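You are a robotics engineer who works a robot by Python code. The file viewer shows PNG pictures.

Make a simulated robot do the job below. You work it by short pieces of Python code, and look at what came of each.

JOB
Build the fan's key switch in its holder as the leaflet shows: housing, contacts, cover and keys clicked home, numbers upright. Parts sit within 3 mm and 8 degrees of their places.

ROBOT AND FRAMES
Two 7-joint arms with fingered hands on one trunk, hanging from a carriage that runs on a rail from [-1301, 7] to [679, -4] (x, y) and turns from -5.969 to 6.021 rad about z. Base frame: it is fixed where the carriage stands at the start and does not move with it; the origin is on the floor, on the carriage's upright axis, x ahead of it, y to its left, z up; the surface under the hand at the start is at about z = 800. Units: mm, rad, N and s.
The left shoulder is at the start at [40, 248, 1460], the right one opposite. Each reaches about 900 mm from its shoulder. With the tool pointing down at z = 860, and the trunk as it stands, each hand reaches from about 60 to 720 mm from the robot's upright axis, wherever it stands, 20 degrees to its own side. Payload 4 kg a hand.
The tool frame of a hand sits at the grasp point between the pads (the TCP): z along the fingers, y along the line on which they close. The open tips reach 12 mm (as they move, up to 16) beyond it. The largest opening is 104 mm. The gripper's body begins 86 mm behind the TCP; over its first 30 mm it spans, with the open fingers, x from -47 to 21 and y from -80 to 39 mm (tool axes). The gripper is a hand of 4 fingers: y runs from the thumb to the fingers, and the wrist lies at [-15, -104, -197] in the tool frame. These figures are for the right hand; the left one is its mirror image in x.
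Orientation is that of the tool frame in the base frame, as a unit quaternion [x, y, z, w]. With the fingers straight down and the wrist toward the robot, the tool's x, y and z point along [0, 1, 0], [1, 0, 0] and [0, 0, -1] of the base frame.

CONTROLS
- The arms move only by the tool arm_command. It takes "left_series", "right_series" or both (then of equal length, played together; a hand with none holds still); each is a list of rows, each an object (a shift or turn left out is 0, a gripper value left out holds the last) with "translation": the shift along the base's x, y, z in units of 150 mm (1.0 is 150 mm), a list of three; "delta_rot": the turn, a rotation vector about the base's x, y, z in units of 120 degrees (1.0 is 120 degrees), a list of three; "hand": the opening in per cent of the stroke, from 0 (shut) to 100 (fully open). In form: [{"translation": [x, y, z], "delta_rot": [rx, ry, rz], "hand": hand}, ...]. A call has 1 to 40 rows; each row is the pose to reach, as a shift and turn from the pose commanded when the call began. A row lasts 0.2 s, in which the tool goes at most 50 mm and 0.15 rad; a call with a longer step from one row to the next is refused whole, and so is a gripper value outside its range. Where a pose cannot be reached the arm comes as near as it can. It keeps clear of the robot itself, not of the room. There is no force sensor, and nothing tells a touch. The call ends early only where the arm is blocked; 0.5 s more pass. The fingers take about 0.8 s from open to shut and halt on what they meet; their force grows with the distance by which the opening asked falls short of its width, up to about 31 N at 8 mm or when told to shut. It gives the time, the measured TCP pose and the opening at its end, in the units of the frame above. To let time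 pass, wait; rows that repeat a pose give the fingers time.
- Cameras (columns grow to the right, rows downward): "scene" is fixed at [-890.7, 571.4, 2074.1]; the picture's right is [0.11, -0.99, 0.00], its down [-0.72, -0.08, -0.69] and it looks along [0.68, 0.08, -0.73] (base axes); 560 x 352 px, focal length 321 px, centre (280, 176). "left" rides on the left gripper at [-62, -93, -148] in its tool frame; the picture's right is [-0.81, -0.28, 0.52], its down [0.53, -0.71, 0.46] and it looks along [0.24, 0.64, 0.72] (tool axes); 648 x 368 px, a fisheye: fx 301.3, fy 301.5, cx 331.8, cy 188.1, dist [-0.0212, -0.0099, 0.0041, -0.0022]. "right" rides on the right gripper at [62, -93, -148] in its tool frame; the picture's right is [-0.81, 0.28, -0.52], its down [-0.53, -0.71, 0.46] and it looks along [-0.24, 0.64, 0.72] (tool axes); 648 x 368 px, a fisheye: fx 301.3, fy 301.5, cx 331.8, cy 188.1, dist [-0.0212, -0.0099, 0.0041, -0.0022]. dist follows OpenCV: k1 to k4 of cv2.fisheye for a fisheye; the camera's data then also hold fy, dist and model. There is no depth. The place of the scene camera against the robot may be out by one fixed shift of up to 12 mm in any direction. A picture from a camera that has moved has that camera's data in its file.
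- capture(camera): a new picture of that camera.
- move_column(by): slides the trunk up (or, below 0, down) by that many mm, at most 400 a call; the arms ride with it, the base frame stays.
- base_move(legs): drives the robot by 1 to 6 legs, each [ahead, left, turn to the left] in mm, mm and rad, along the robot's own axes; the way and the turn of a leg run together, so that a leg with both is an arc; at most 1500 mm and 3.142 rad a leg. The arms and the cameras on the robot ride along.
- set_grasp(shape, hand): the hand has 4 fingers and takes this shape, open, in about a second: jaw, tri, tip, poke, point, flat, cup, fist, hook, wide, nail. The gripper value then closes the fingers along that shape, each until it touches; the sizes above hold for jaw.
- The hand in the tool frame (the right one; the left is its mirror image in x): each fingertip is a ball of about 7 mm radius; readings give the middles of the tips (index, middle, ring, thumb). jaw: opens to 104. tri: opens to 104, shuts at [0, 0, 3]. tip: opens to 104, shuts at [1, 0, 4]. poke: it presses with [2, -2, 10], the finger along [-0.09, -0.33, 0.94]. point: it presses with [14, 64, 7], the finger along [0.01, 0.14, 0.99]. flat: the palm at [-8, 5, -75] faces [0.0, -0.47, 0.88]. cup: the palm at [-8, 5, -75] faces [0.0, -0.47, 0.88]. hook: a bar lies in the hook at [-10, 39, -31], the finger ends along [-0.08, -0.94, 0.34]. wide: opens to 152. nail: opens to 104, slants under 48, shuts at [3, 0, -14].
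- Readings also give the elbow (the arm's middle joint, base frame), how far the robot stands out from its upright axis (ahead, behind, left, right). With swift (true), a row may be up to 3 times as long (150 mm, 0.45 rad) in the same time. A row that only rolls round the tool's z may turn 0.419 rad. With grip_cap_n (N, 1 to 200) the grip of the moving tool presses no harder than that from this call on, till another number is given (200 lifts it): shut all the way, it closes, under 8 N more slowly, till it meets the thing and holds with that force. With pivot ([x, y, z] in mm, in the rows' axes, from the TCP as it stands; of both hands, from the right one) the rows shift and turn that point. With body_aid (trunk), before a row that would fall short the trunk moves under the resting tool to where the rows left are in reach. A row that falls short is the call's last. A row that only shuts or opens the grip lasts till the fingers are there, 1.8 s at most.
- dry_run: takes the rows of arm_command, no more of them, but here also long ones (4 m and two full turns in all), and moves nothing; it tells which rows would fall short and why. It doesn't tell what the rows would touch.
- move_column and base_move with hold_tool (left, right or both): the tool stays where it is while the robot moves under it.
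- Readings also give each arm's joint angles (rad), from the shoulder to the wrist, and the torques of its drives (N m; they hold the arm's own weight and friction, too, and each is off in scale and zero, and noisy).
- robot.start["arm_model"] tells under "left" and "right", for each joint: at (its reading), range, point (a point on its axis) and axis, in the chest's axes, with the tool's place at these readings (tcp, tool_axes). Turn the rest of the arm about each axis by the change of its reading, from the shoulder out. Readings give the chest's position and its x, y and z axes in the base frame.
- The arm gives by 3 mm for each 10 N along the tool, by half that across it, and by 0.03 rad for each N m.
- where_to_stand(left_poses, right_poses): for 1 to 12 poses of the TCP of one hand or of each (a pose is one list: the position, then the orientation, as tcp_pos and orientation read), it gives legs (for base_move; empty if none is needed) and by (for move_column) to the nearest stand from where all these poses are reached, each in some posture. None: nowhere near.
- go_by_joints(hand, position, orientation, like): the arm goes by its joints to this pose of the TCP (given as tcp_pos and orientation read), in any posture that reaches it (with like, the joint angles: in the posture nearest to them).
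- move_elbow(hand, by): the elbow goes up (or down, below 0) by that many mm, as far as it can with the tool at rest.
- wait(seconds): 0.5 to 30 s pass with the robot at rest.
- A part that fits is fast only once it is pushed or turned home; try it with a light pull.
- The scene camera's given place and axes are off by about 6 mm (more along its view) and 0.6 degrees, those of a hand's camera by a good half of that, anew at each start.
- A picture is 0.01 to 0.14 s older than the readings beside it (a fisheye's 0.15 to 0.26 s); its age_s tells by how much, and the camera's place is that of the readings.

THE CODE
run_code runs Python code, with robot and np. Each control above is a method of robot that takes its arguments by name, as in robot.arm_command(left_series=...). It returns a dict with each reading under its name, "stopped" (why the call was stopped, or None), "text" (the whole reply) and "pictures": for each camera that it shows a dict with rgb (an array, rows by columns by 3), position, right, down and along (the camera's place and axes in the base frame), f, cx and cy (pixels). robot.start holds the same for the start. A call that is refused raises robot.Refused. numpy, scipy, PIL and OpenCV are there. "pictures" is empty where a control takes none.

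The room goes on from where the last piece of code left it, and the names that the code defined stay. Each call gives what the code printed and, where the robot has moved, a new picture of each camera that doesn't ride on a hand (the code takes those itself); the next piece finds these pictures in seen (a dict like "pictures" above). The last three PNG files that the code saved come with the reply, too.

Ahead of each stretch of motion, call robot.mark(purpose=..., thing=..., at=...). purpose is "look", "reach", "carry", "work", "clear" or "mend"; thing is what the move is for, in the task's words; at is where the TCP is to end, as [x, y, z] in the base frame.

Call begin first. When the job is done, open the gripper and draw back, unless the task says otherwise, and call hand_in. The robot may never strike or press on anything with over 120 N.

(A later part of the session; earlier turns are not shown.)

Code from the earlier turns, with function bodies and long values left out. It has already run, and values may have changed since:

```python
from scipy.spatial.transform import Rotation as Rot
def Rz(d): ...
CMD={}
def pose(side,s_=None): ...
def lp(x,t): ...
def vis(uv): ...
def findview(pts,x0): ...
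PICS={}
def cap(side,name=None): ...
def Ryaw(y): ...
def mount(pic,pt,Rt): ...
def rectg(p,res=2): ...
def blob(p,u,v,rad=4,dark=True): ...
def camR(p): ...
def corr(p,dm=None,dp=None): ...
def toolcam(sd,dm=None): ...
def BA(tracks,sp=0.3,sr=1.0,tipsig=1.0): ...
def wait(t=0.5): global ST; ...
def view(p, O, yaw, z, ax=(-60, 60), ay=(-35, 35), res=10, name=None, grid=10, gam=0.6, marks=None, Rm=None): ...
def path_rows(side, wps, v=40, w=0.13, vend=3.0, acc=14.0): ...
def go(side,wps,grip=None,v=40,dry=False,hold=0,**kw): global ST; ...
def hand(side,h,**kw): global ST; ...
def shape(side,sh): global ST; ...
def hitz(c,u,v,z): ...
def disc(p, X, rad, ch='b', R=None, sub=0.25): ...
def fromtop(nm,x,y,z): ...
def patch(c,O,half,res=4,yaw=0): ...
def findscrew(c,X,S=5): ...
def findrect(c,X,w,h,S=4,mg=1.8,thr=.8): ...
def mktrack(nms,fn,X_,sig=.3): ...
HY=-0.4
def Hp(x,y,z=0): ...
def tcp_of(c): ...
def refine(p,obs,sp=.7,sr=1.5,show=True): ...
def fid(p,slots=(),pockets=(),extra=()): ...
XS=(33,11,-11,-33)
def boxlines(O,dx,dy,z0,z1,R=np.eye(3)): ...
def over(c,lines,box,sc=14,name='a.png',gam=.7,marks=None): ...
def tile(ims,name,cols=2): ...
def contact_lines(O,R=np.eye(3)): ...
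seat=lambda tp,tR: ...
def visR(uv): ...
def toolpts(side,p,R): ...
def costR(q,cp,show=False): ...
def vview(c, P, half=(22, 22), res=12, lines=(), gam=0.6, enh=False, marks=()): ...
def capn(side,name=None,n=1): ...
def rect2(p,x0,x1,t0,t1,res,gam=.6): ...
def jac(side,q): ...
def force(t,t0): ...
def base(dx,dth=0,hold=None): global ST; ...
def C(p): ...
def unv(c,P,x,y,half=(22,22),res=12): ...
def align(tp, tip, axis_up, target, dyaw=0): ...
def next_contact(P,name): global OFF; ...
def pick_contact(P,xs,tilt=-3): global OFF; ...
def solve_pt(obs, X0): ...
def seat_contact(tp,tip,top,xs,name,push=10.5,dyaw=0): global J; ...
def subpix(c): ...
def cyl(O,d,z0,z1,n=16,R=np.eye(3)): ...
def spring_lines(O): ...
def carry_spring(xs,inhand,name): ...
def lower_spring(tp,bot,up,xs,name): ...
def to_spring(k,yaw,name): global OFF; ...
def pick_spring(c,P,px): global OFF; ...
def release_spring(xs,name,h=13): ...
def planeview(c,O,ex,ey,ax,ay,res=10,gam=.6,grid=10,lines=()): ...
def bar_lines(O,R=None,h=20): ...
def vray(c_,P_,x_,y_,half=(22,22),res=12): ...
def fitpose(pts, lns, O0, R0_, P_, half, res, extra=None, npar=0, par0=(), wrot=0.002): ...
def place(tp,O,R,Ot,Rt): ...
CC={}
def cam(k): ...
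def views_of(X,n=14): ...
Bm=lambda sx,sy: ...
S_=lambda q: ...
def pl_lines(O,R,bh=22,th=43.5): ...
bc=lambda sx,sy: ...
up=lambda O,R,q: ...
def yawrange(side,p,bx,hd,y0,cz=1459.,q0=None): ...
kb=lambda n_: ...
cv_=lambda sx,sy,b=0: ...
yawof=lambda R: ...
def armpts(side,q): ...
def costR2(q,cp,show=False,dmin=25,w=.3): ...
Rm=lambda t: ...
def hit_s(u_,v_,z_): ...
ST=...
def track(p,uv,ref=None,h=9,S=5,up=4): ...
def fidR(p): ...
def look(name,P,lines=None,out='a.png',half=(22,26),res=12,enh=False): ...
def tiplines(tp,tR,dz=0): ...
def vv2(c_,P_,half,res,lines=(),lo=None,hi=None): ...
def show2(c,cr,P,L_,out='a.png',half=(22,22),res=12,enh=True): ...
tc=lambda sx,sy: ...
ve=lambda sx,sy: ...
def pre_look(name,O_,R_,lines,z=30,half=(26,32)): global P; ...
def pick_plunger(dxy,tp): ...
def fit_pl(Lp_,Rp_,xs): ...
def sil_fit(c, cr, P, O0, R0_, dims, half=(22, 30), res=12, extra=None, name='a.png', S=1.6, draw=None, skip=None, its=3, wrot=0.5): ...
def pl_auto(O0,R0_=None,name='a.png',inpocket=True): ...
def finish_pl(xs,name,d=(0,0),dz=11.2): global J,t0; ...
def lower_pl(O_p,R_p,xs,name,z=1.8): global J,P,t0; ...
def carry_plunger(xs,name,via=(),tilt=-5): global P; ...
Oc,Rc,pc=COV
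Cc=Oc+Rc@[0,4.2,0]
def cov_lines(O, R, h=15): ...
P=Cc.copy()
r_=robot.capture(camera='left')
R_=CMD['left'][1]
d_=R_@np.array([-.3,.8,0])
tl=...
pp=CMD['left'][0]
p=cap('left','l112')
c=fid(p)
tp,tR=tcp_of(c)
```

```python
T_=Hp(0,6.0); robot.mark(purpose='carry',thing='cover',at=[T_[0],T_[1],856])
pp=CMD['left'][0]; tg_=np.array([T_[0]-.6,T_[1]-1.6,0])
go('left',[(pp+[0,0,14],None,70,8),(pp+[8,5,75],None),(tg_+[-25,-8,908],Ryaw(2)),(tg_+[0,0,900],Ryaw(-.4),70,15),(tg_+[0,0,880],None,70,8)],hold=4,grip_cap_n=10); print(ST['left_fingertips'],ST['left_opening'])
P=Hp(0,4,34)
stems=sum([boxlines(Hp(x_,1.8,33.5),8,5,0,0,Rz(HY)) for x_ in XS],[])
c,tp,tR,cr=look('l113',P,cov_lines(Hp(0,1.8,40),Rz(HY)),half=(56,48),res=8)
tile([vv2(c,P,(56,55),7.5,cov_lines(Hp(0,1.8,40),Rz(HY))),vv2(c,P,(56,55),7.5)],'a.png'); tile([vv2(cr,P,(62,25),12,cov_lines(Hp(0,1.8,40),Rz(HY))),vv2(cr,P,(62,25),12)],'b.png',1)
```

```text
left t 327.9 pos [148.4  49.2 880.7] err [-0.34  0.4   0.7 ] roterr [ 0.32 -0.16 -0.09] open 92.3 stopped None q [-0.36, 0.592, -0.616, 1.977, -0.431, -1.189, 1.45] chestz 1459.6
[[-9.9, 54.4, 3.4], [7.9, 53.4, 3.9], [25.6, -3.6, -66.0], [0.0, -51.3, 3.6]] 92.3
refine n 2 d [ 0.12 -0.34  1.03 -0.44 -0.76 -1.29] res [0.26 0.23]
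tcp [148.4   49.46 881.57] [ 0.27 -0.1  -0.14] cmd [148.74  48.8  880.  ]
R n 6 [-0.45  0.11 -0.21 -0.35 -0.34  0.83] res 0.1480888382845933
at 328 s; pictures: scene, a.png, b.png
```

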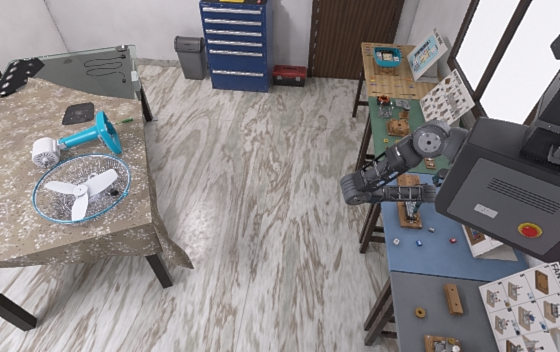

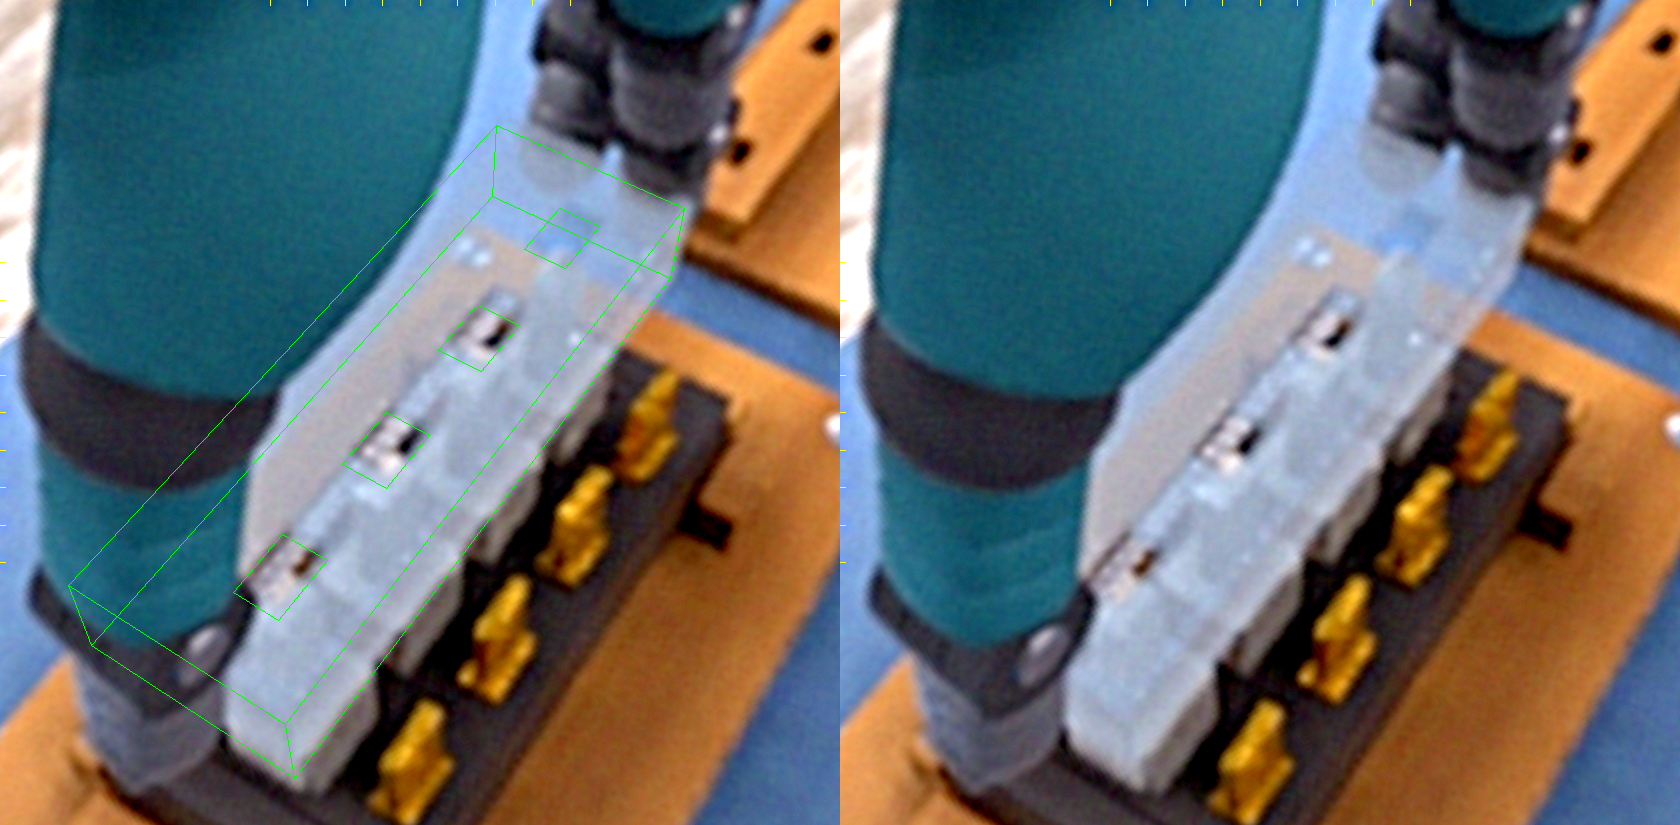

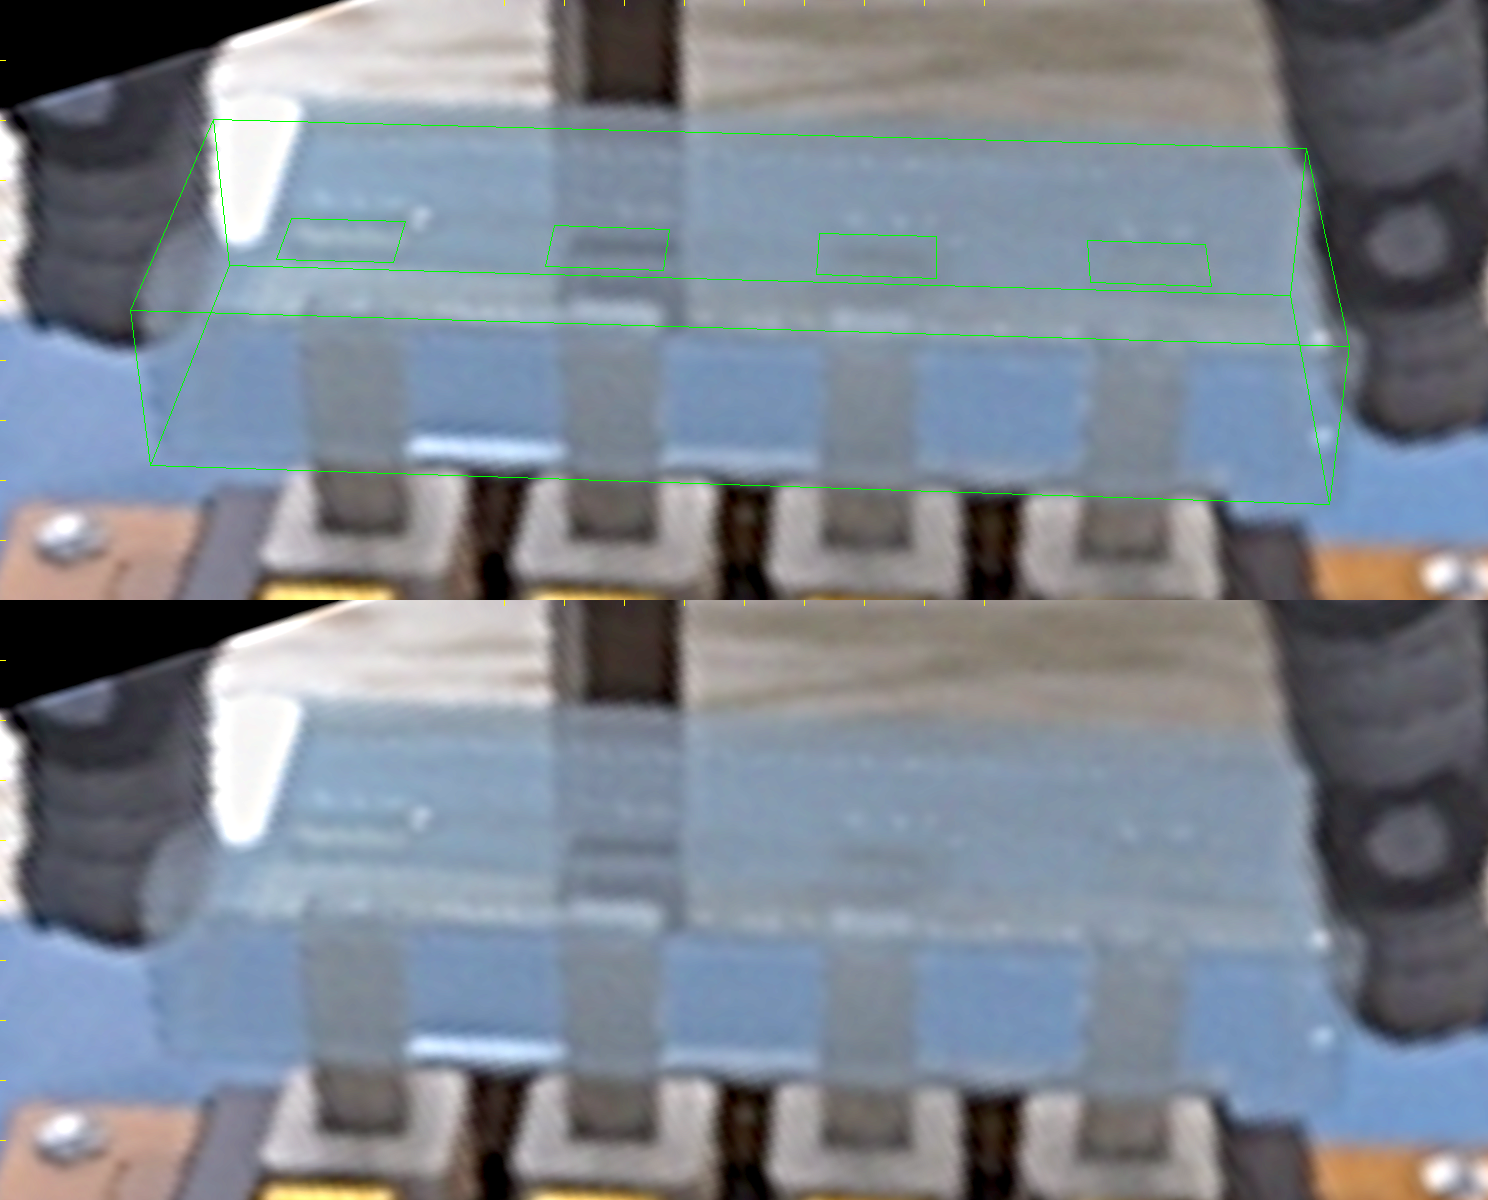

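```python
c112=corr(PICS['l112']); t112=tcp_of(c112)[0]; print(t112)
# holes in the grasp picture (picked in the refined view, so reuse that camera)
ca=CC['l112']; P112=Cc.copy()
Oh,Rh,_=fitpose([(ca,500,343,(11,0,-.6)),(ca,414,443,(-11,0,-.6)),(ca,316,560,(-33,0,-.6)),(ca,692,225,(47.8,-11.7,0)),(ca,321,695,(-47.8,-11.7,0)),(ca,326,745,(-47.8,-11.7,-15)),(ca,679,292,(47.8,-11.7,-15))],[],Oc,Rc,P112,(62,55),7,extra=lambda O,R,q:np.r_[R[2,:2]*600,(O[2]-815.3-(tcp_of(ca)[0][2]-812.9))*3])
def carry_pose(O,R,c_from,c_to):
    A=camR(c_to)@camR(c_from).T; return c_to['position']+A@(O-c_from['position']),A@R
Oq,Rq=carry_pose(Oh,Rh,ca,c); print(Oq-Hp(0,1.8),np.degrees(Rot.from_matrix(Rq).as_rotvec()))
L_=cov_lines(Oq,Rq)+stems
tile([vv2(c,P,(44,55),10,L_),vv2(c,P,(44,55),10)],'a.png'); tile([vv2(cr,P,(62,25),12,L_),vv2(cr,P,(62,25),12)],'b.png',1)
```

```text
[-20.67 -43.37 814.19]
O [-16.65 -47.27 816.65] rot [-0.   -0.   20.23] par [] res [ 0.1 -0.3 -0.1  0.  -0.3 -0.2  0.2 -0.   0.  -0.2 -0.  -0.2 -0.1  0.3  0.1  0.1  0.   0.  -0.1  0.3  0.1  0.  -0.   0.1]
[ 1.12 -0.19 41.77] [ 0.1   0.04 -0.97]
at 328 s; pictures: a.png, b.png
```

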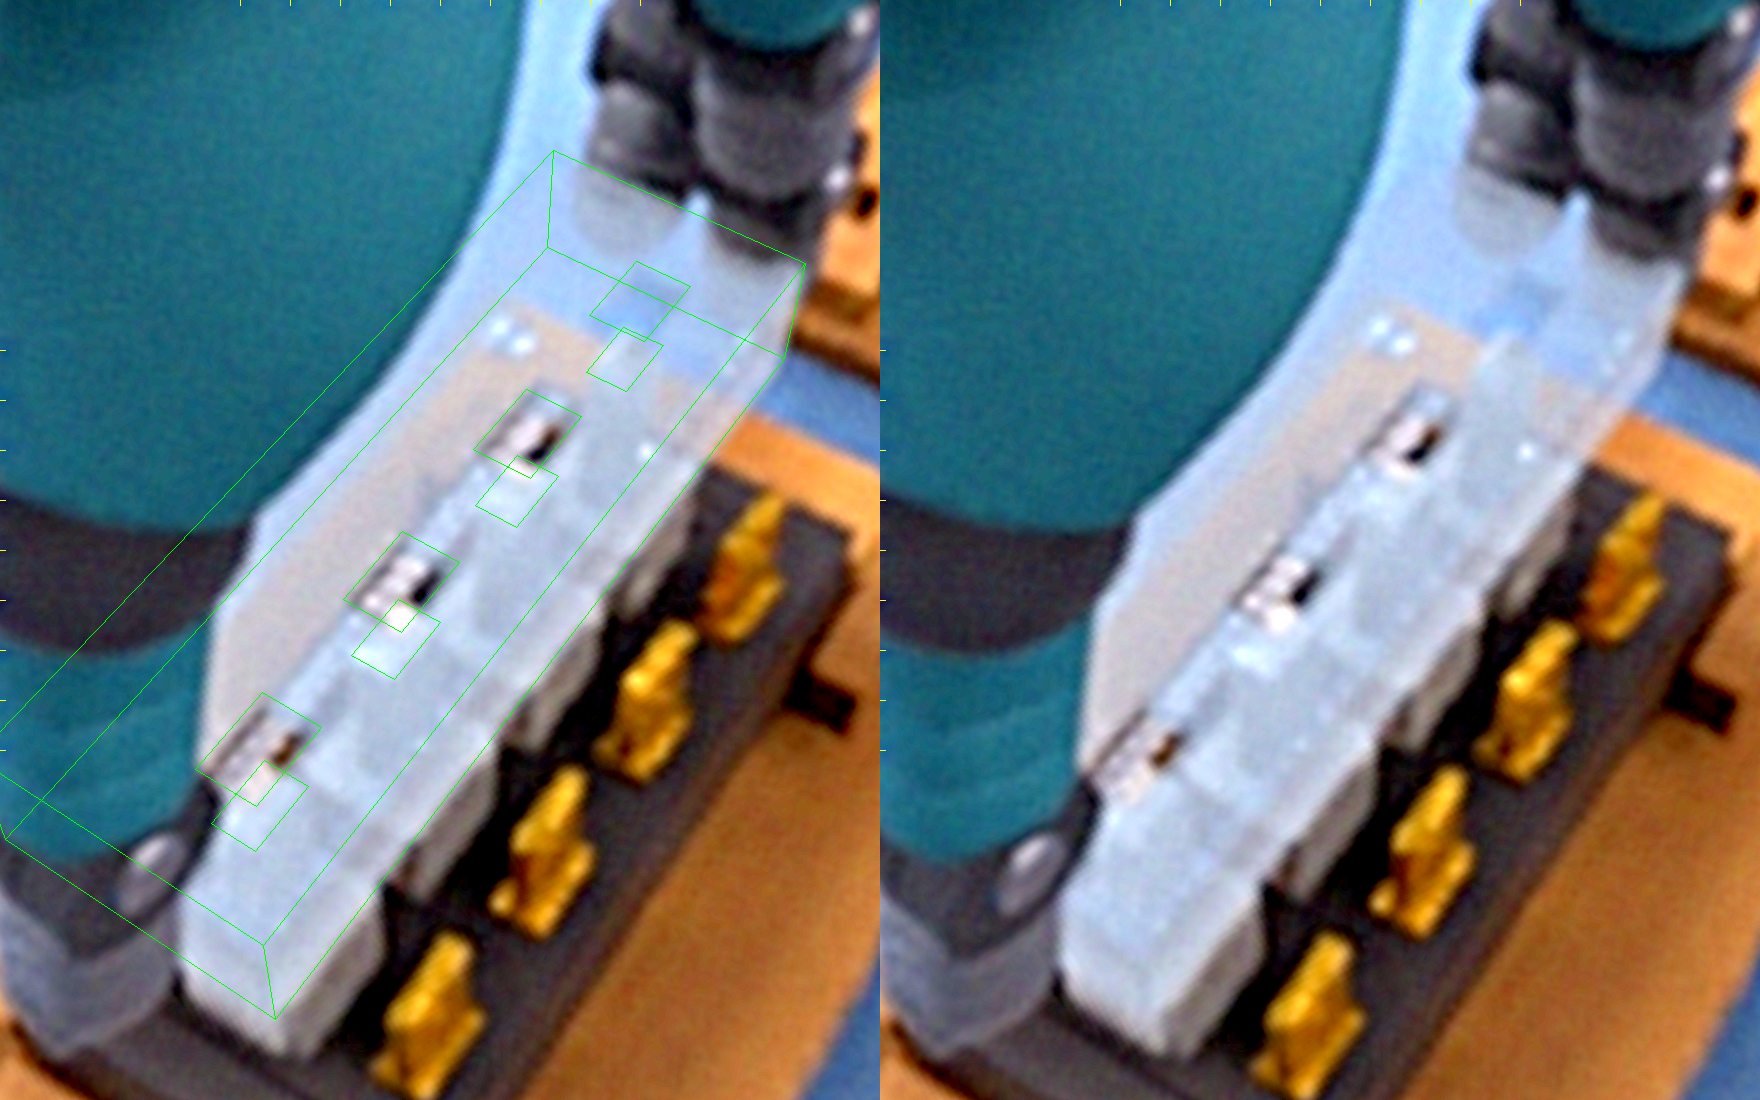

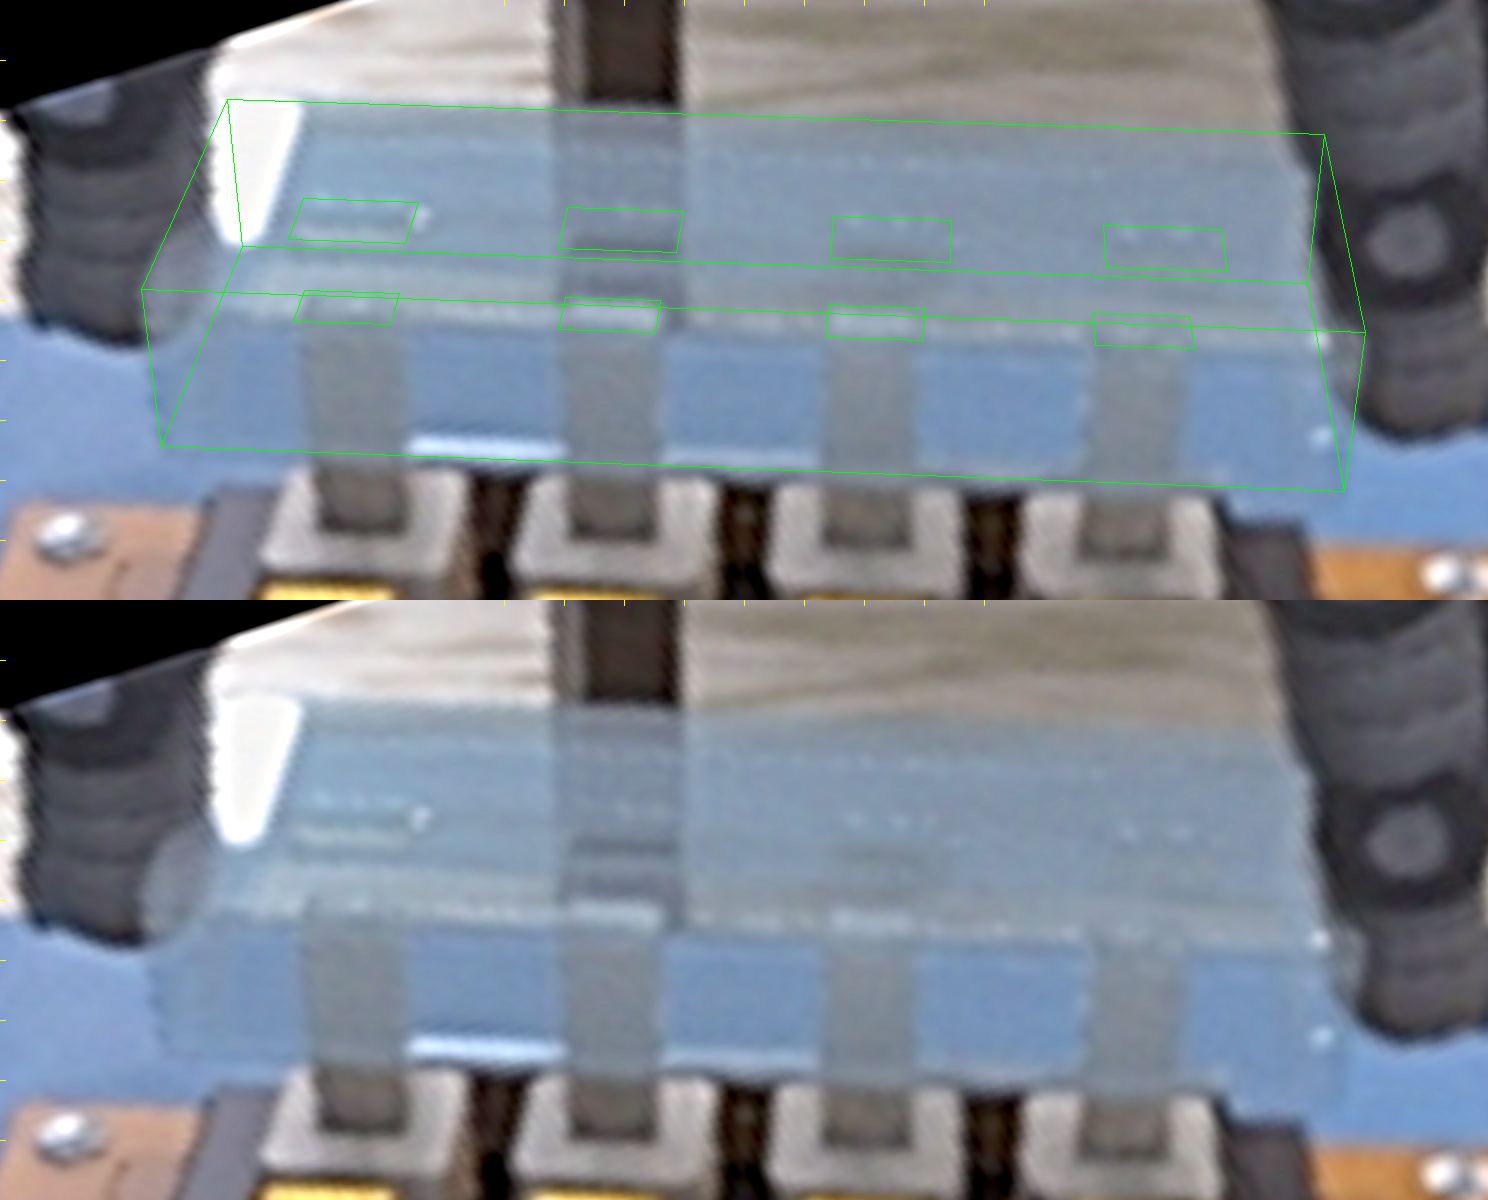

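```python
Oq[0]-=.1
pp,RR=place(tp,Oq,Rq,Hp(-.15,1.8,36.8),Rz(HY)); print(pp-CMD['left'][0])
go('left',[(pp,RR,70,2)],hold=3); print(ST['left_fingertips'])
def cov_look(name,zc):
    global c,tp,tR,cr,P,Oq,Rq
    P=Hp(0,4,zc-6); c,tp,tR,cr=look(name,P,None)
    Oq,Rq=carry_pose(Oh,Rh,CC['l112'],c); print('cover',Oq-Hp(0,1.8),np.degrees(Rot.from_matrix(Rq).as_rotvec()))
    L_=cov_lines(Oq,Rq,15.5)+stems
    tile([vv2(c,P,(44,55),10,L_),vv2(c,P,(44,55),10)],'a.png'); tile([vv2(cr,P,(62,25),12,L_),vv2(cr,P,(62,25),12)],'b.png',1)
cov_look('l114',36.8)
```

```text
[-1.2   0.17 -4.98]
left t 329.2 pos [147.8  50.1 875.1] err [0.26 1.13 0.08] roterr [ 0.51  0.12 -0.17] open 92.3 stopped None q [-0.361, 0.581, -0.618, 1.96, -0.443, -1.183, 1.461] chestz 1459.6
[[-9.9, 54.4, 3.4], [7.9, 53.4, 3.9], [25.6, -3.6, -66.0], [0.0, -51.3, 3.6]]
refine n 2 d [ 0.18 -1.99  0.67  0.3  -0.94 -2.17] res [0.27 0.23]
tcp [146.93  49.52 875.98] [ 0.35 -0.08 -0.19] cmd [147.54  48.97 875.02]
R n 6 [-0.41  0.09 -0.11 -0.2  -0.39  0.88] res 0.21673952467631352
cover [-0.32 -0.11 36.17] [ 0.08  0.01 -0.45]
at 329 s; pictures: scene, a.png, b.png
```

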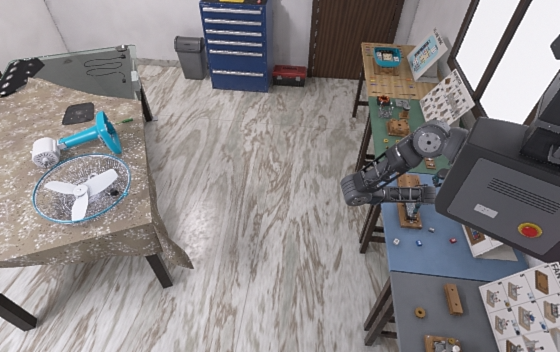

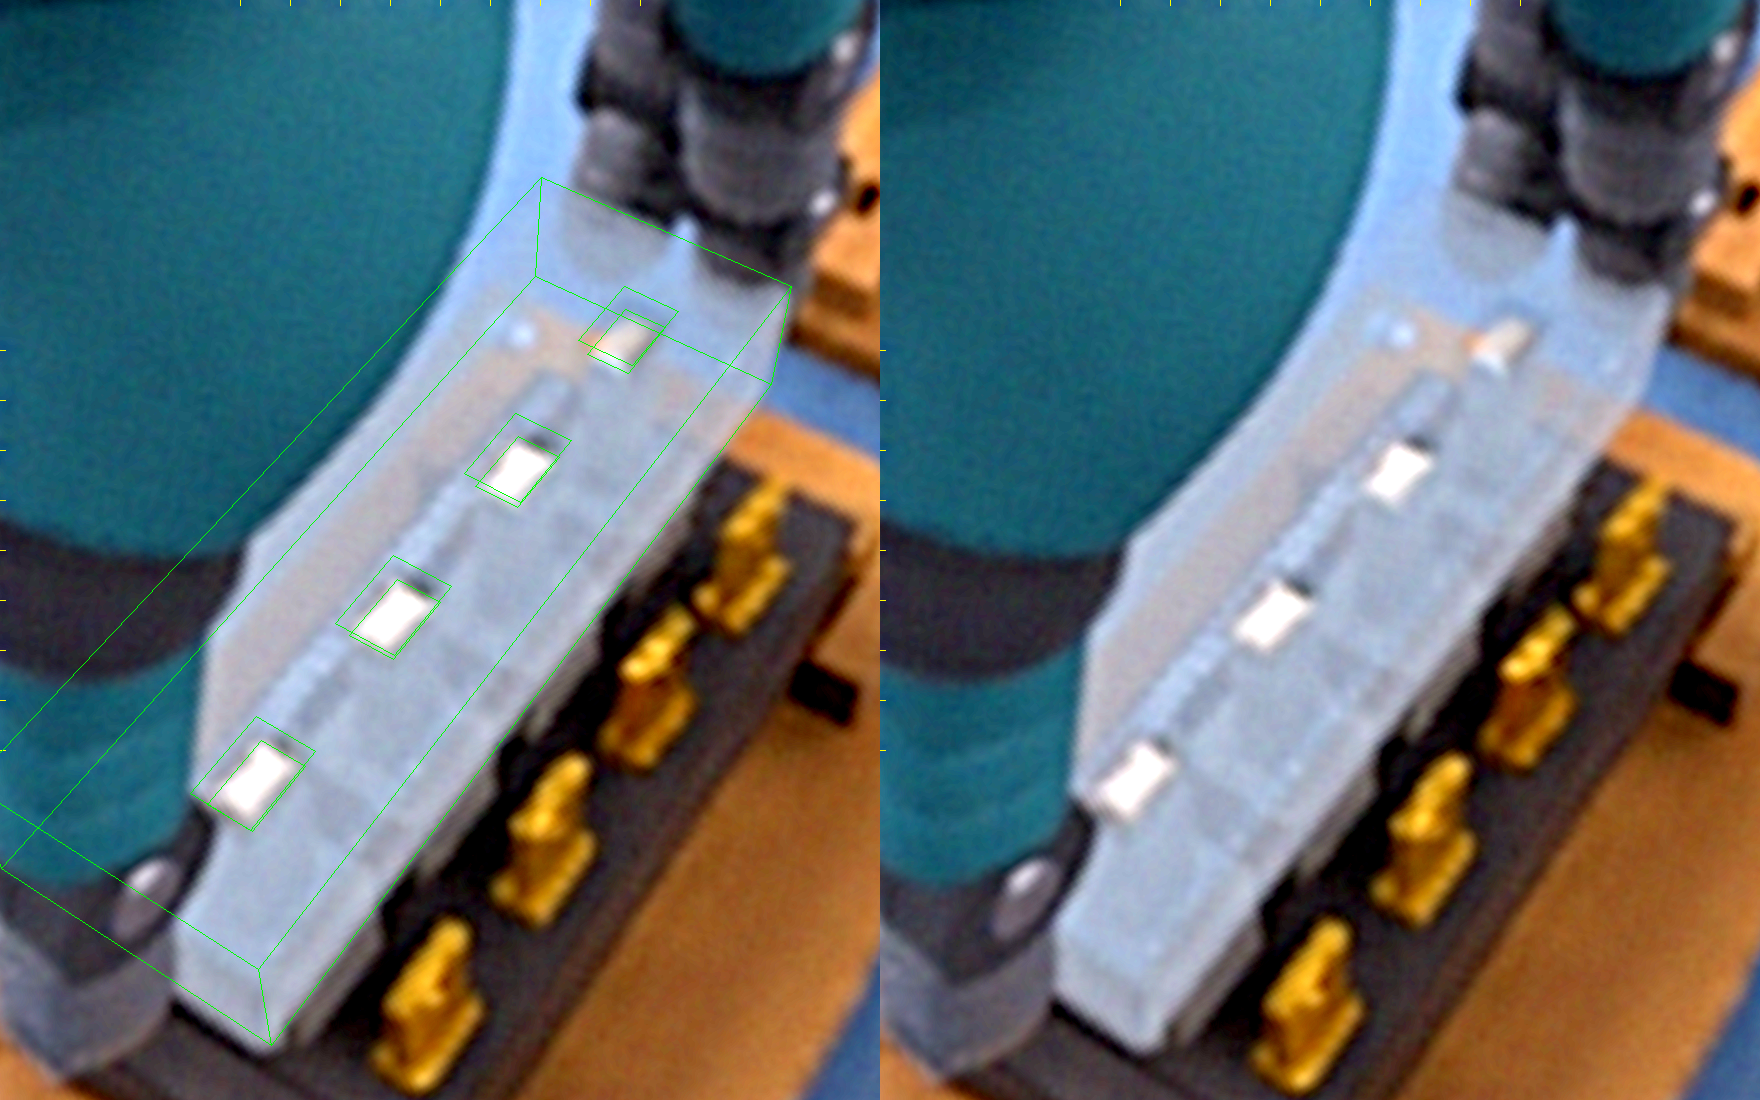

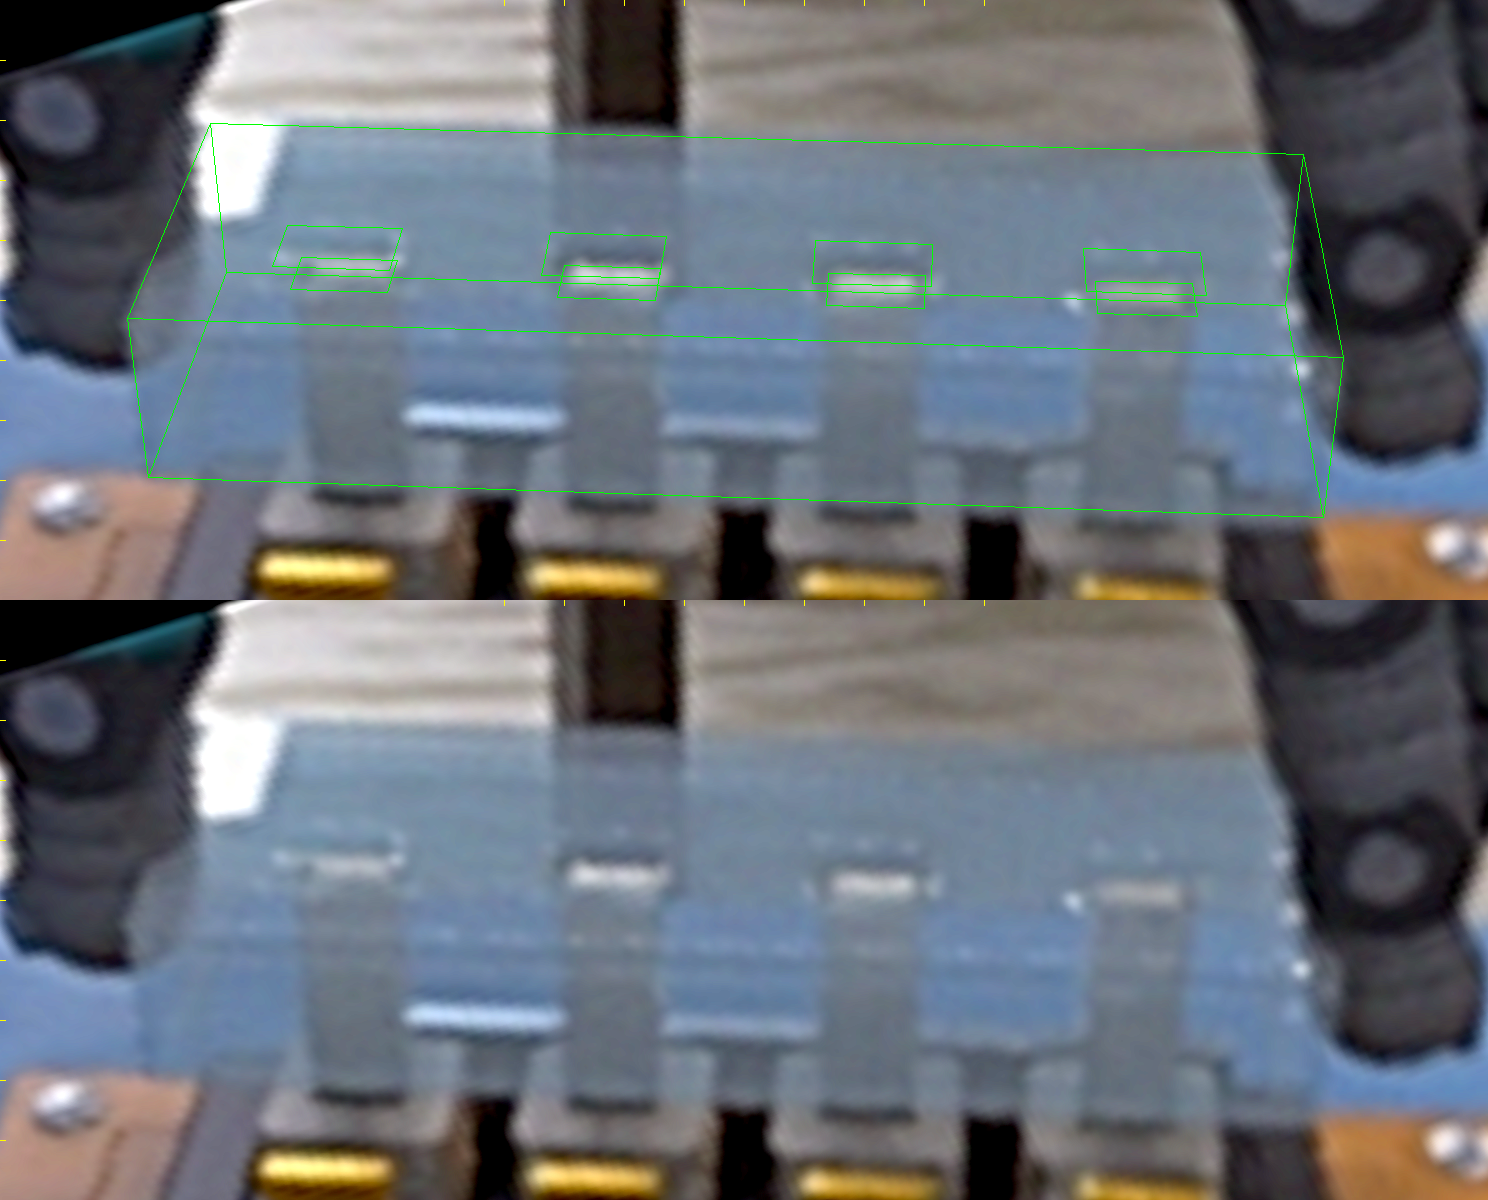

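```python
t0=np.array(ST['left_joint torques']); J=jac('left',ST['left_joint angles']); pp=CMD['left'][0]
go('left',[(pp+[.2,0,-.5],None,70,1),(pp+[.2,0,-5.5],None,70,1.5)],hold=1); print(force(ST['left_joint torques'],t0),ST['left_fingertips'])
cov_look('l115',31)
```

```text
left t 330.3 pos [147.8  50.4 869.2] err [ 0.06  1.43 -0.32] roterr [ 0.51  0.12 -0.17] open 92.4 stopped None q [-0.356, 0.576, -0.62, 1.941, -0.447, -1.169, 1.466] chestz 1459.6
[ 0.77 -1.82 -1.54] [[-10.1, 54.2, 4.8], [8.6, 53.9, 5.2], [25.6, -3.6, -66.0], [-0.1, -52.8, 2.8]]
refine n 2 d [ 0.47 -1.25 -0.35  0.17 -0.54 -2.27] res [0.35 0.31]
tcp [147.89  49.93 871.56] [ 0.39 -0.08 -0.13] cmd [147.74  48.97 869.52]
R n 5 [-0.42  0.14 -0.19 -0.41 -0.25  1.18] res 0.24350900484552085
cover [ 0.64  0.29 31.76] [ 0.12  0.02 -0.4 ]
at 330 s; pictures: scene, a.png, b.png
```

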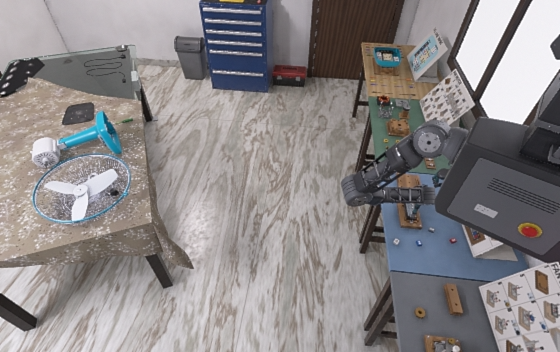

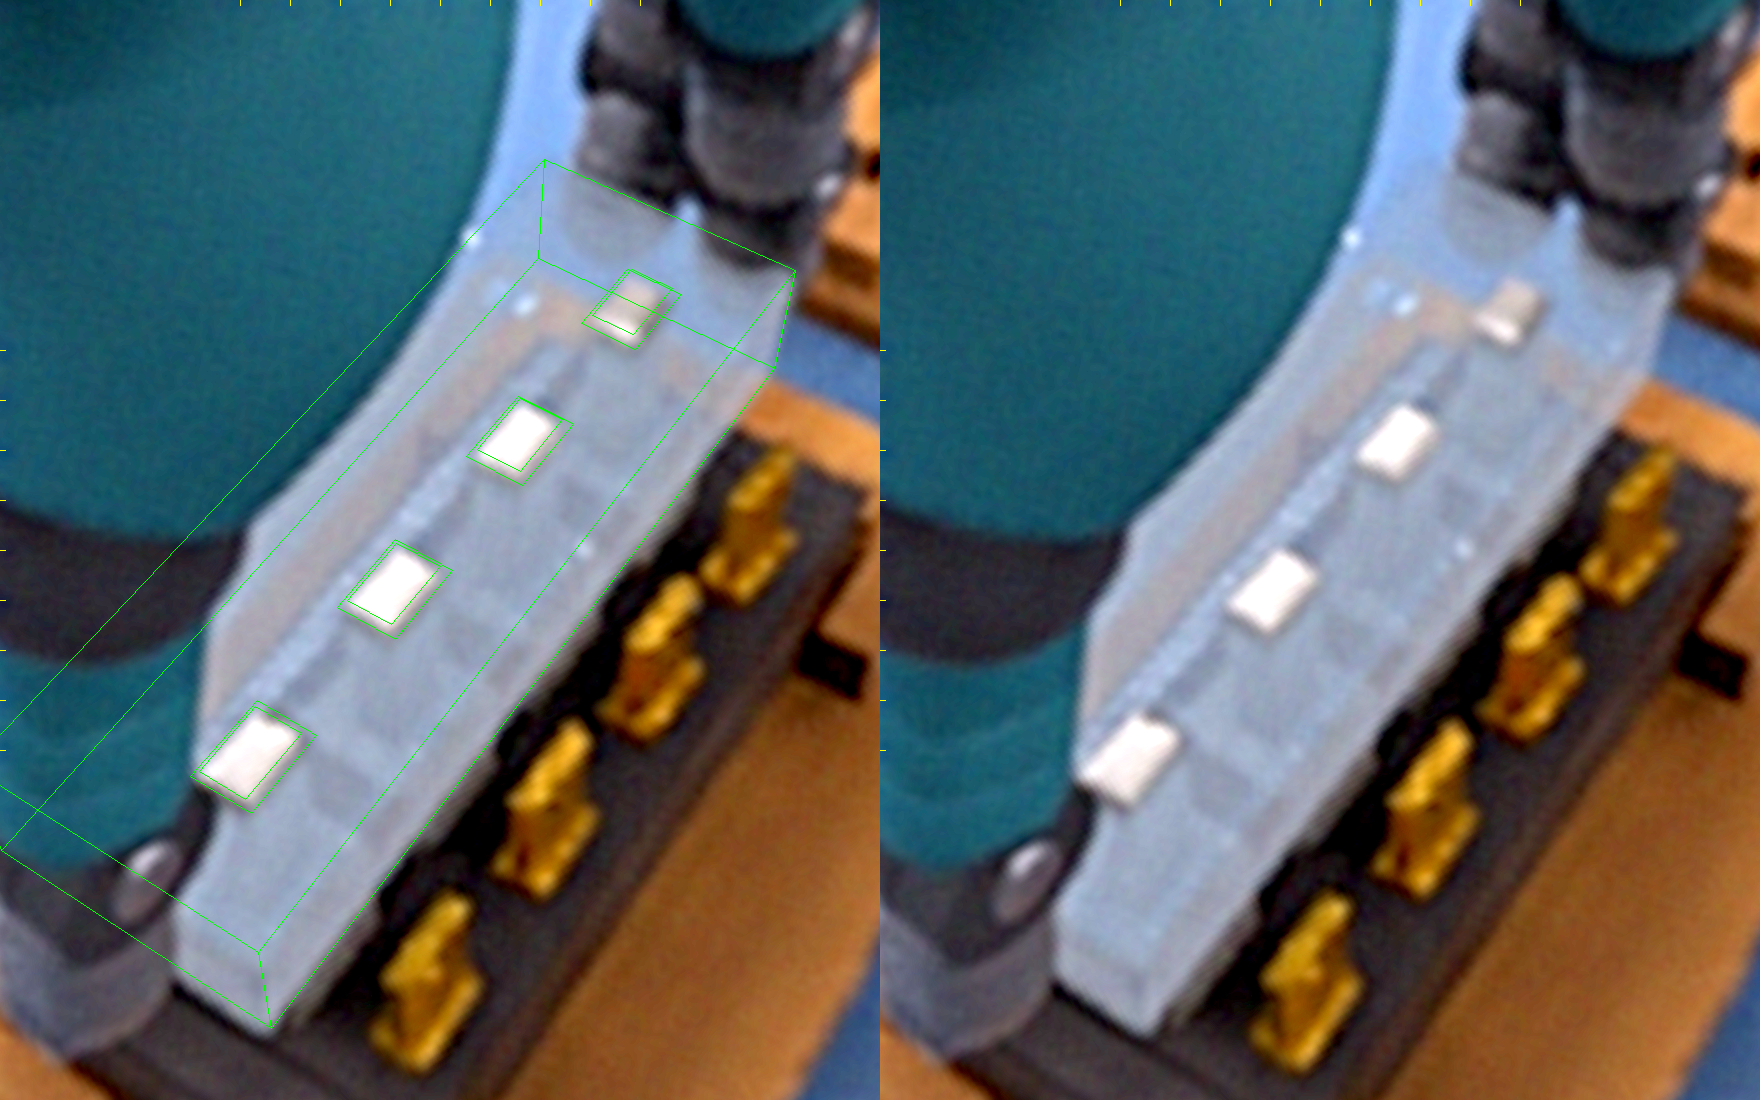

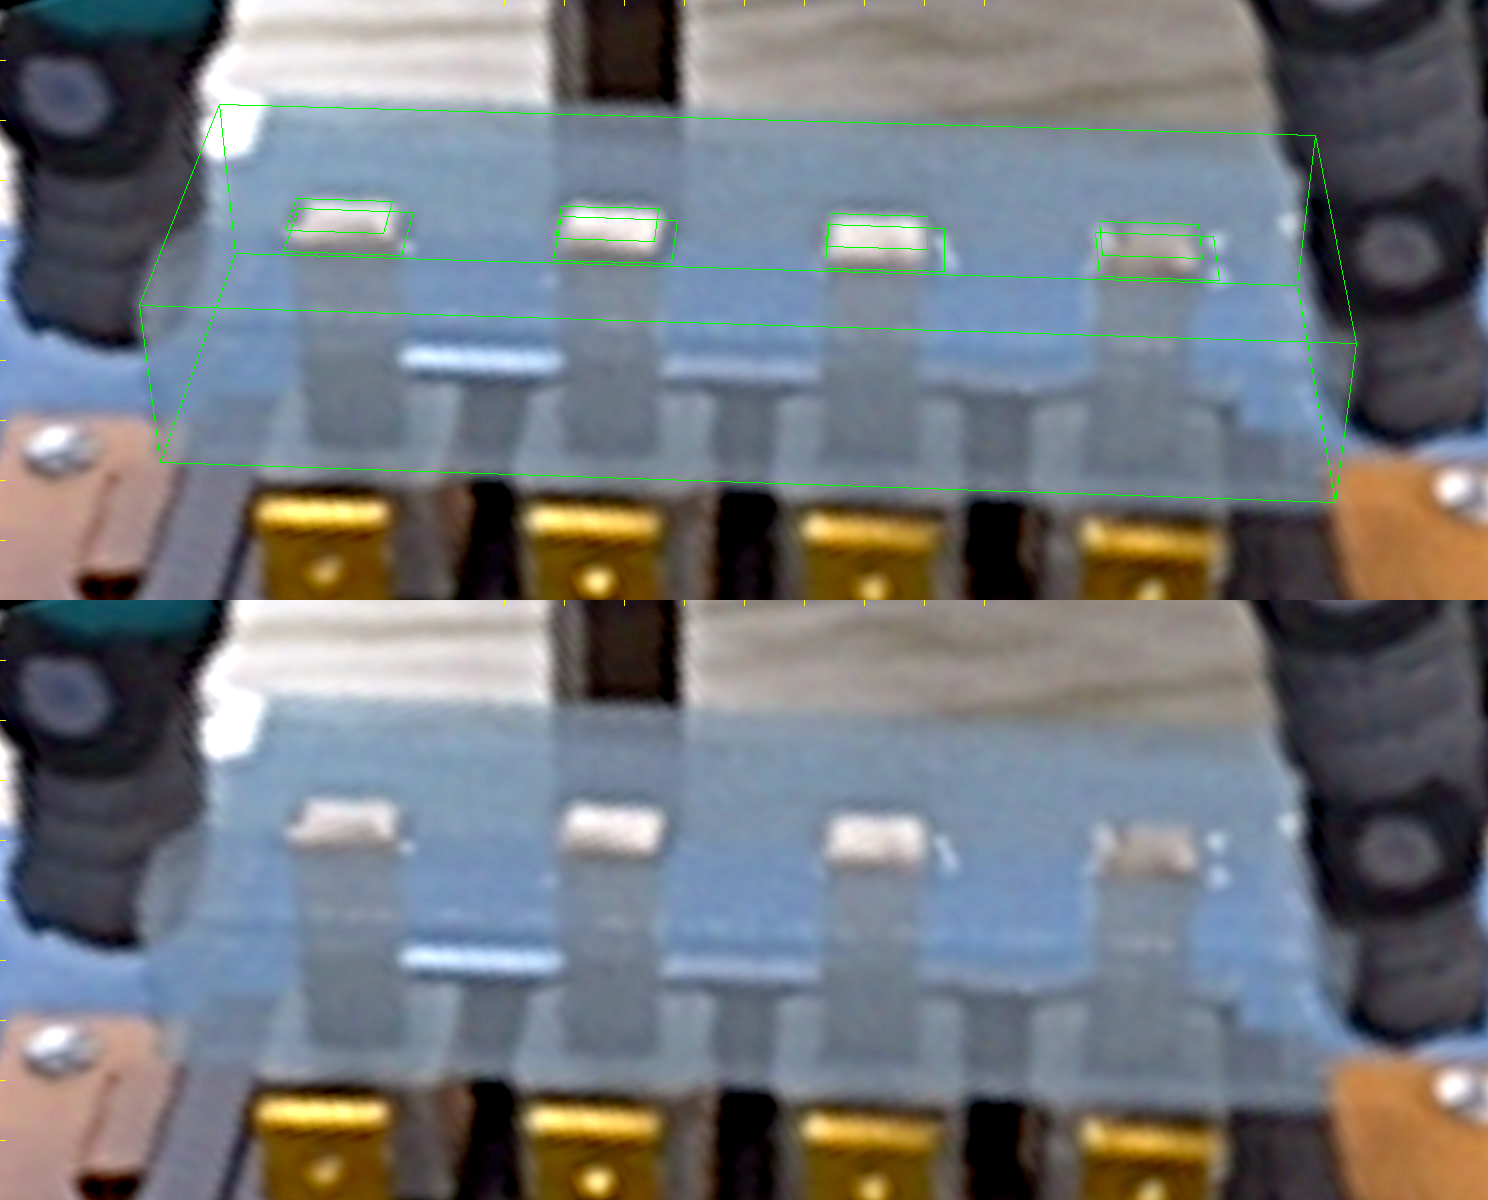

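```python
pp=CMD['left'][0]
go('left',[(pp+[-.5,-.2,-2],None,70,2),(pp+[-.5,-.2,-13.2],None,70,3)],hold=1); print(force(ST['left_joint torques'],t0),ST['left_fingertips'])
cov_look('l116',18)
```

```text
left t 331.6 pos [147.   49.5 857.5] err [-0.24  0.73  1.18] roterr [ 0.51  0.12 -0.17] open 92.3 stopped None q [-0.349, 0.557, -0.627, 1.894, -0.464, -1.143, 1.48] chestz 1459.6
[ 0.44 -1.76 -1.93] [[-8.6, 54.4, 3.5], [8.9, 53.7, 4.3], [25.6, -3.6, -66.0], [-0.2, -53.1, 2.6]]
refine n 2 d [ 0.52 -1.64 -0.55  0.21 -0.69 -2.73] res [0.42 0.35]
tcp [147.13  49.1  858.5 ] [ 0.37 -0.18 -0.18] cmd [147.24  48.77 856.32]
R n 4 [-0.52  0.12 -0.29 -0.55 -0.45  0.5 ] res 0.19141889678371626
cover [-0.12 -0.53 18.7 ] [ 0.1  -0.09 -0.44]
at 332 s; pictures: scene, a.png, b.png
```

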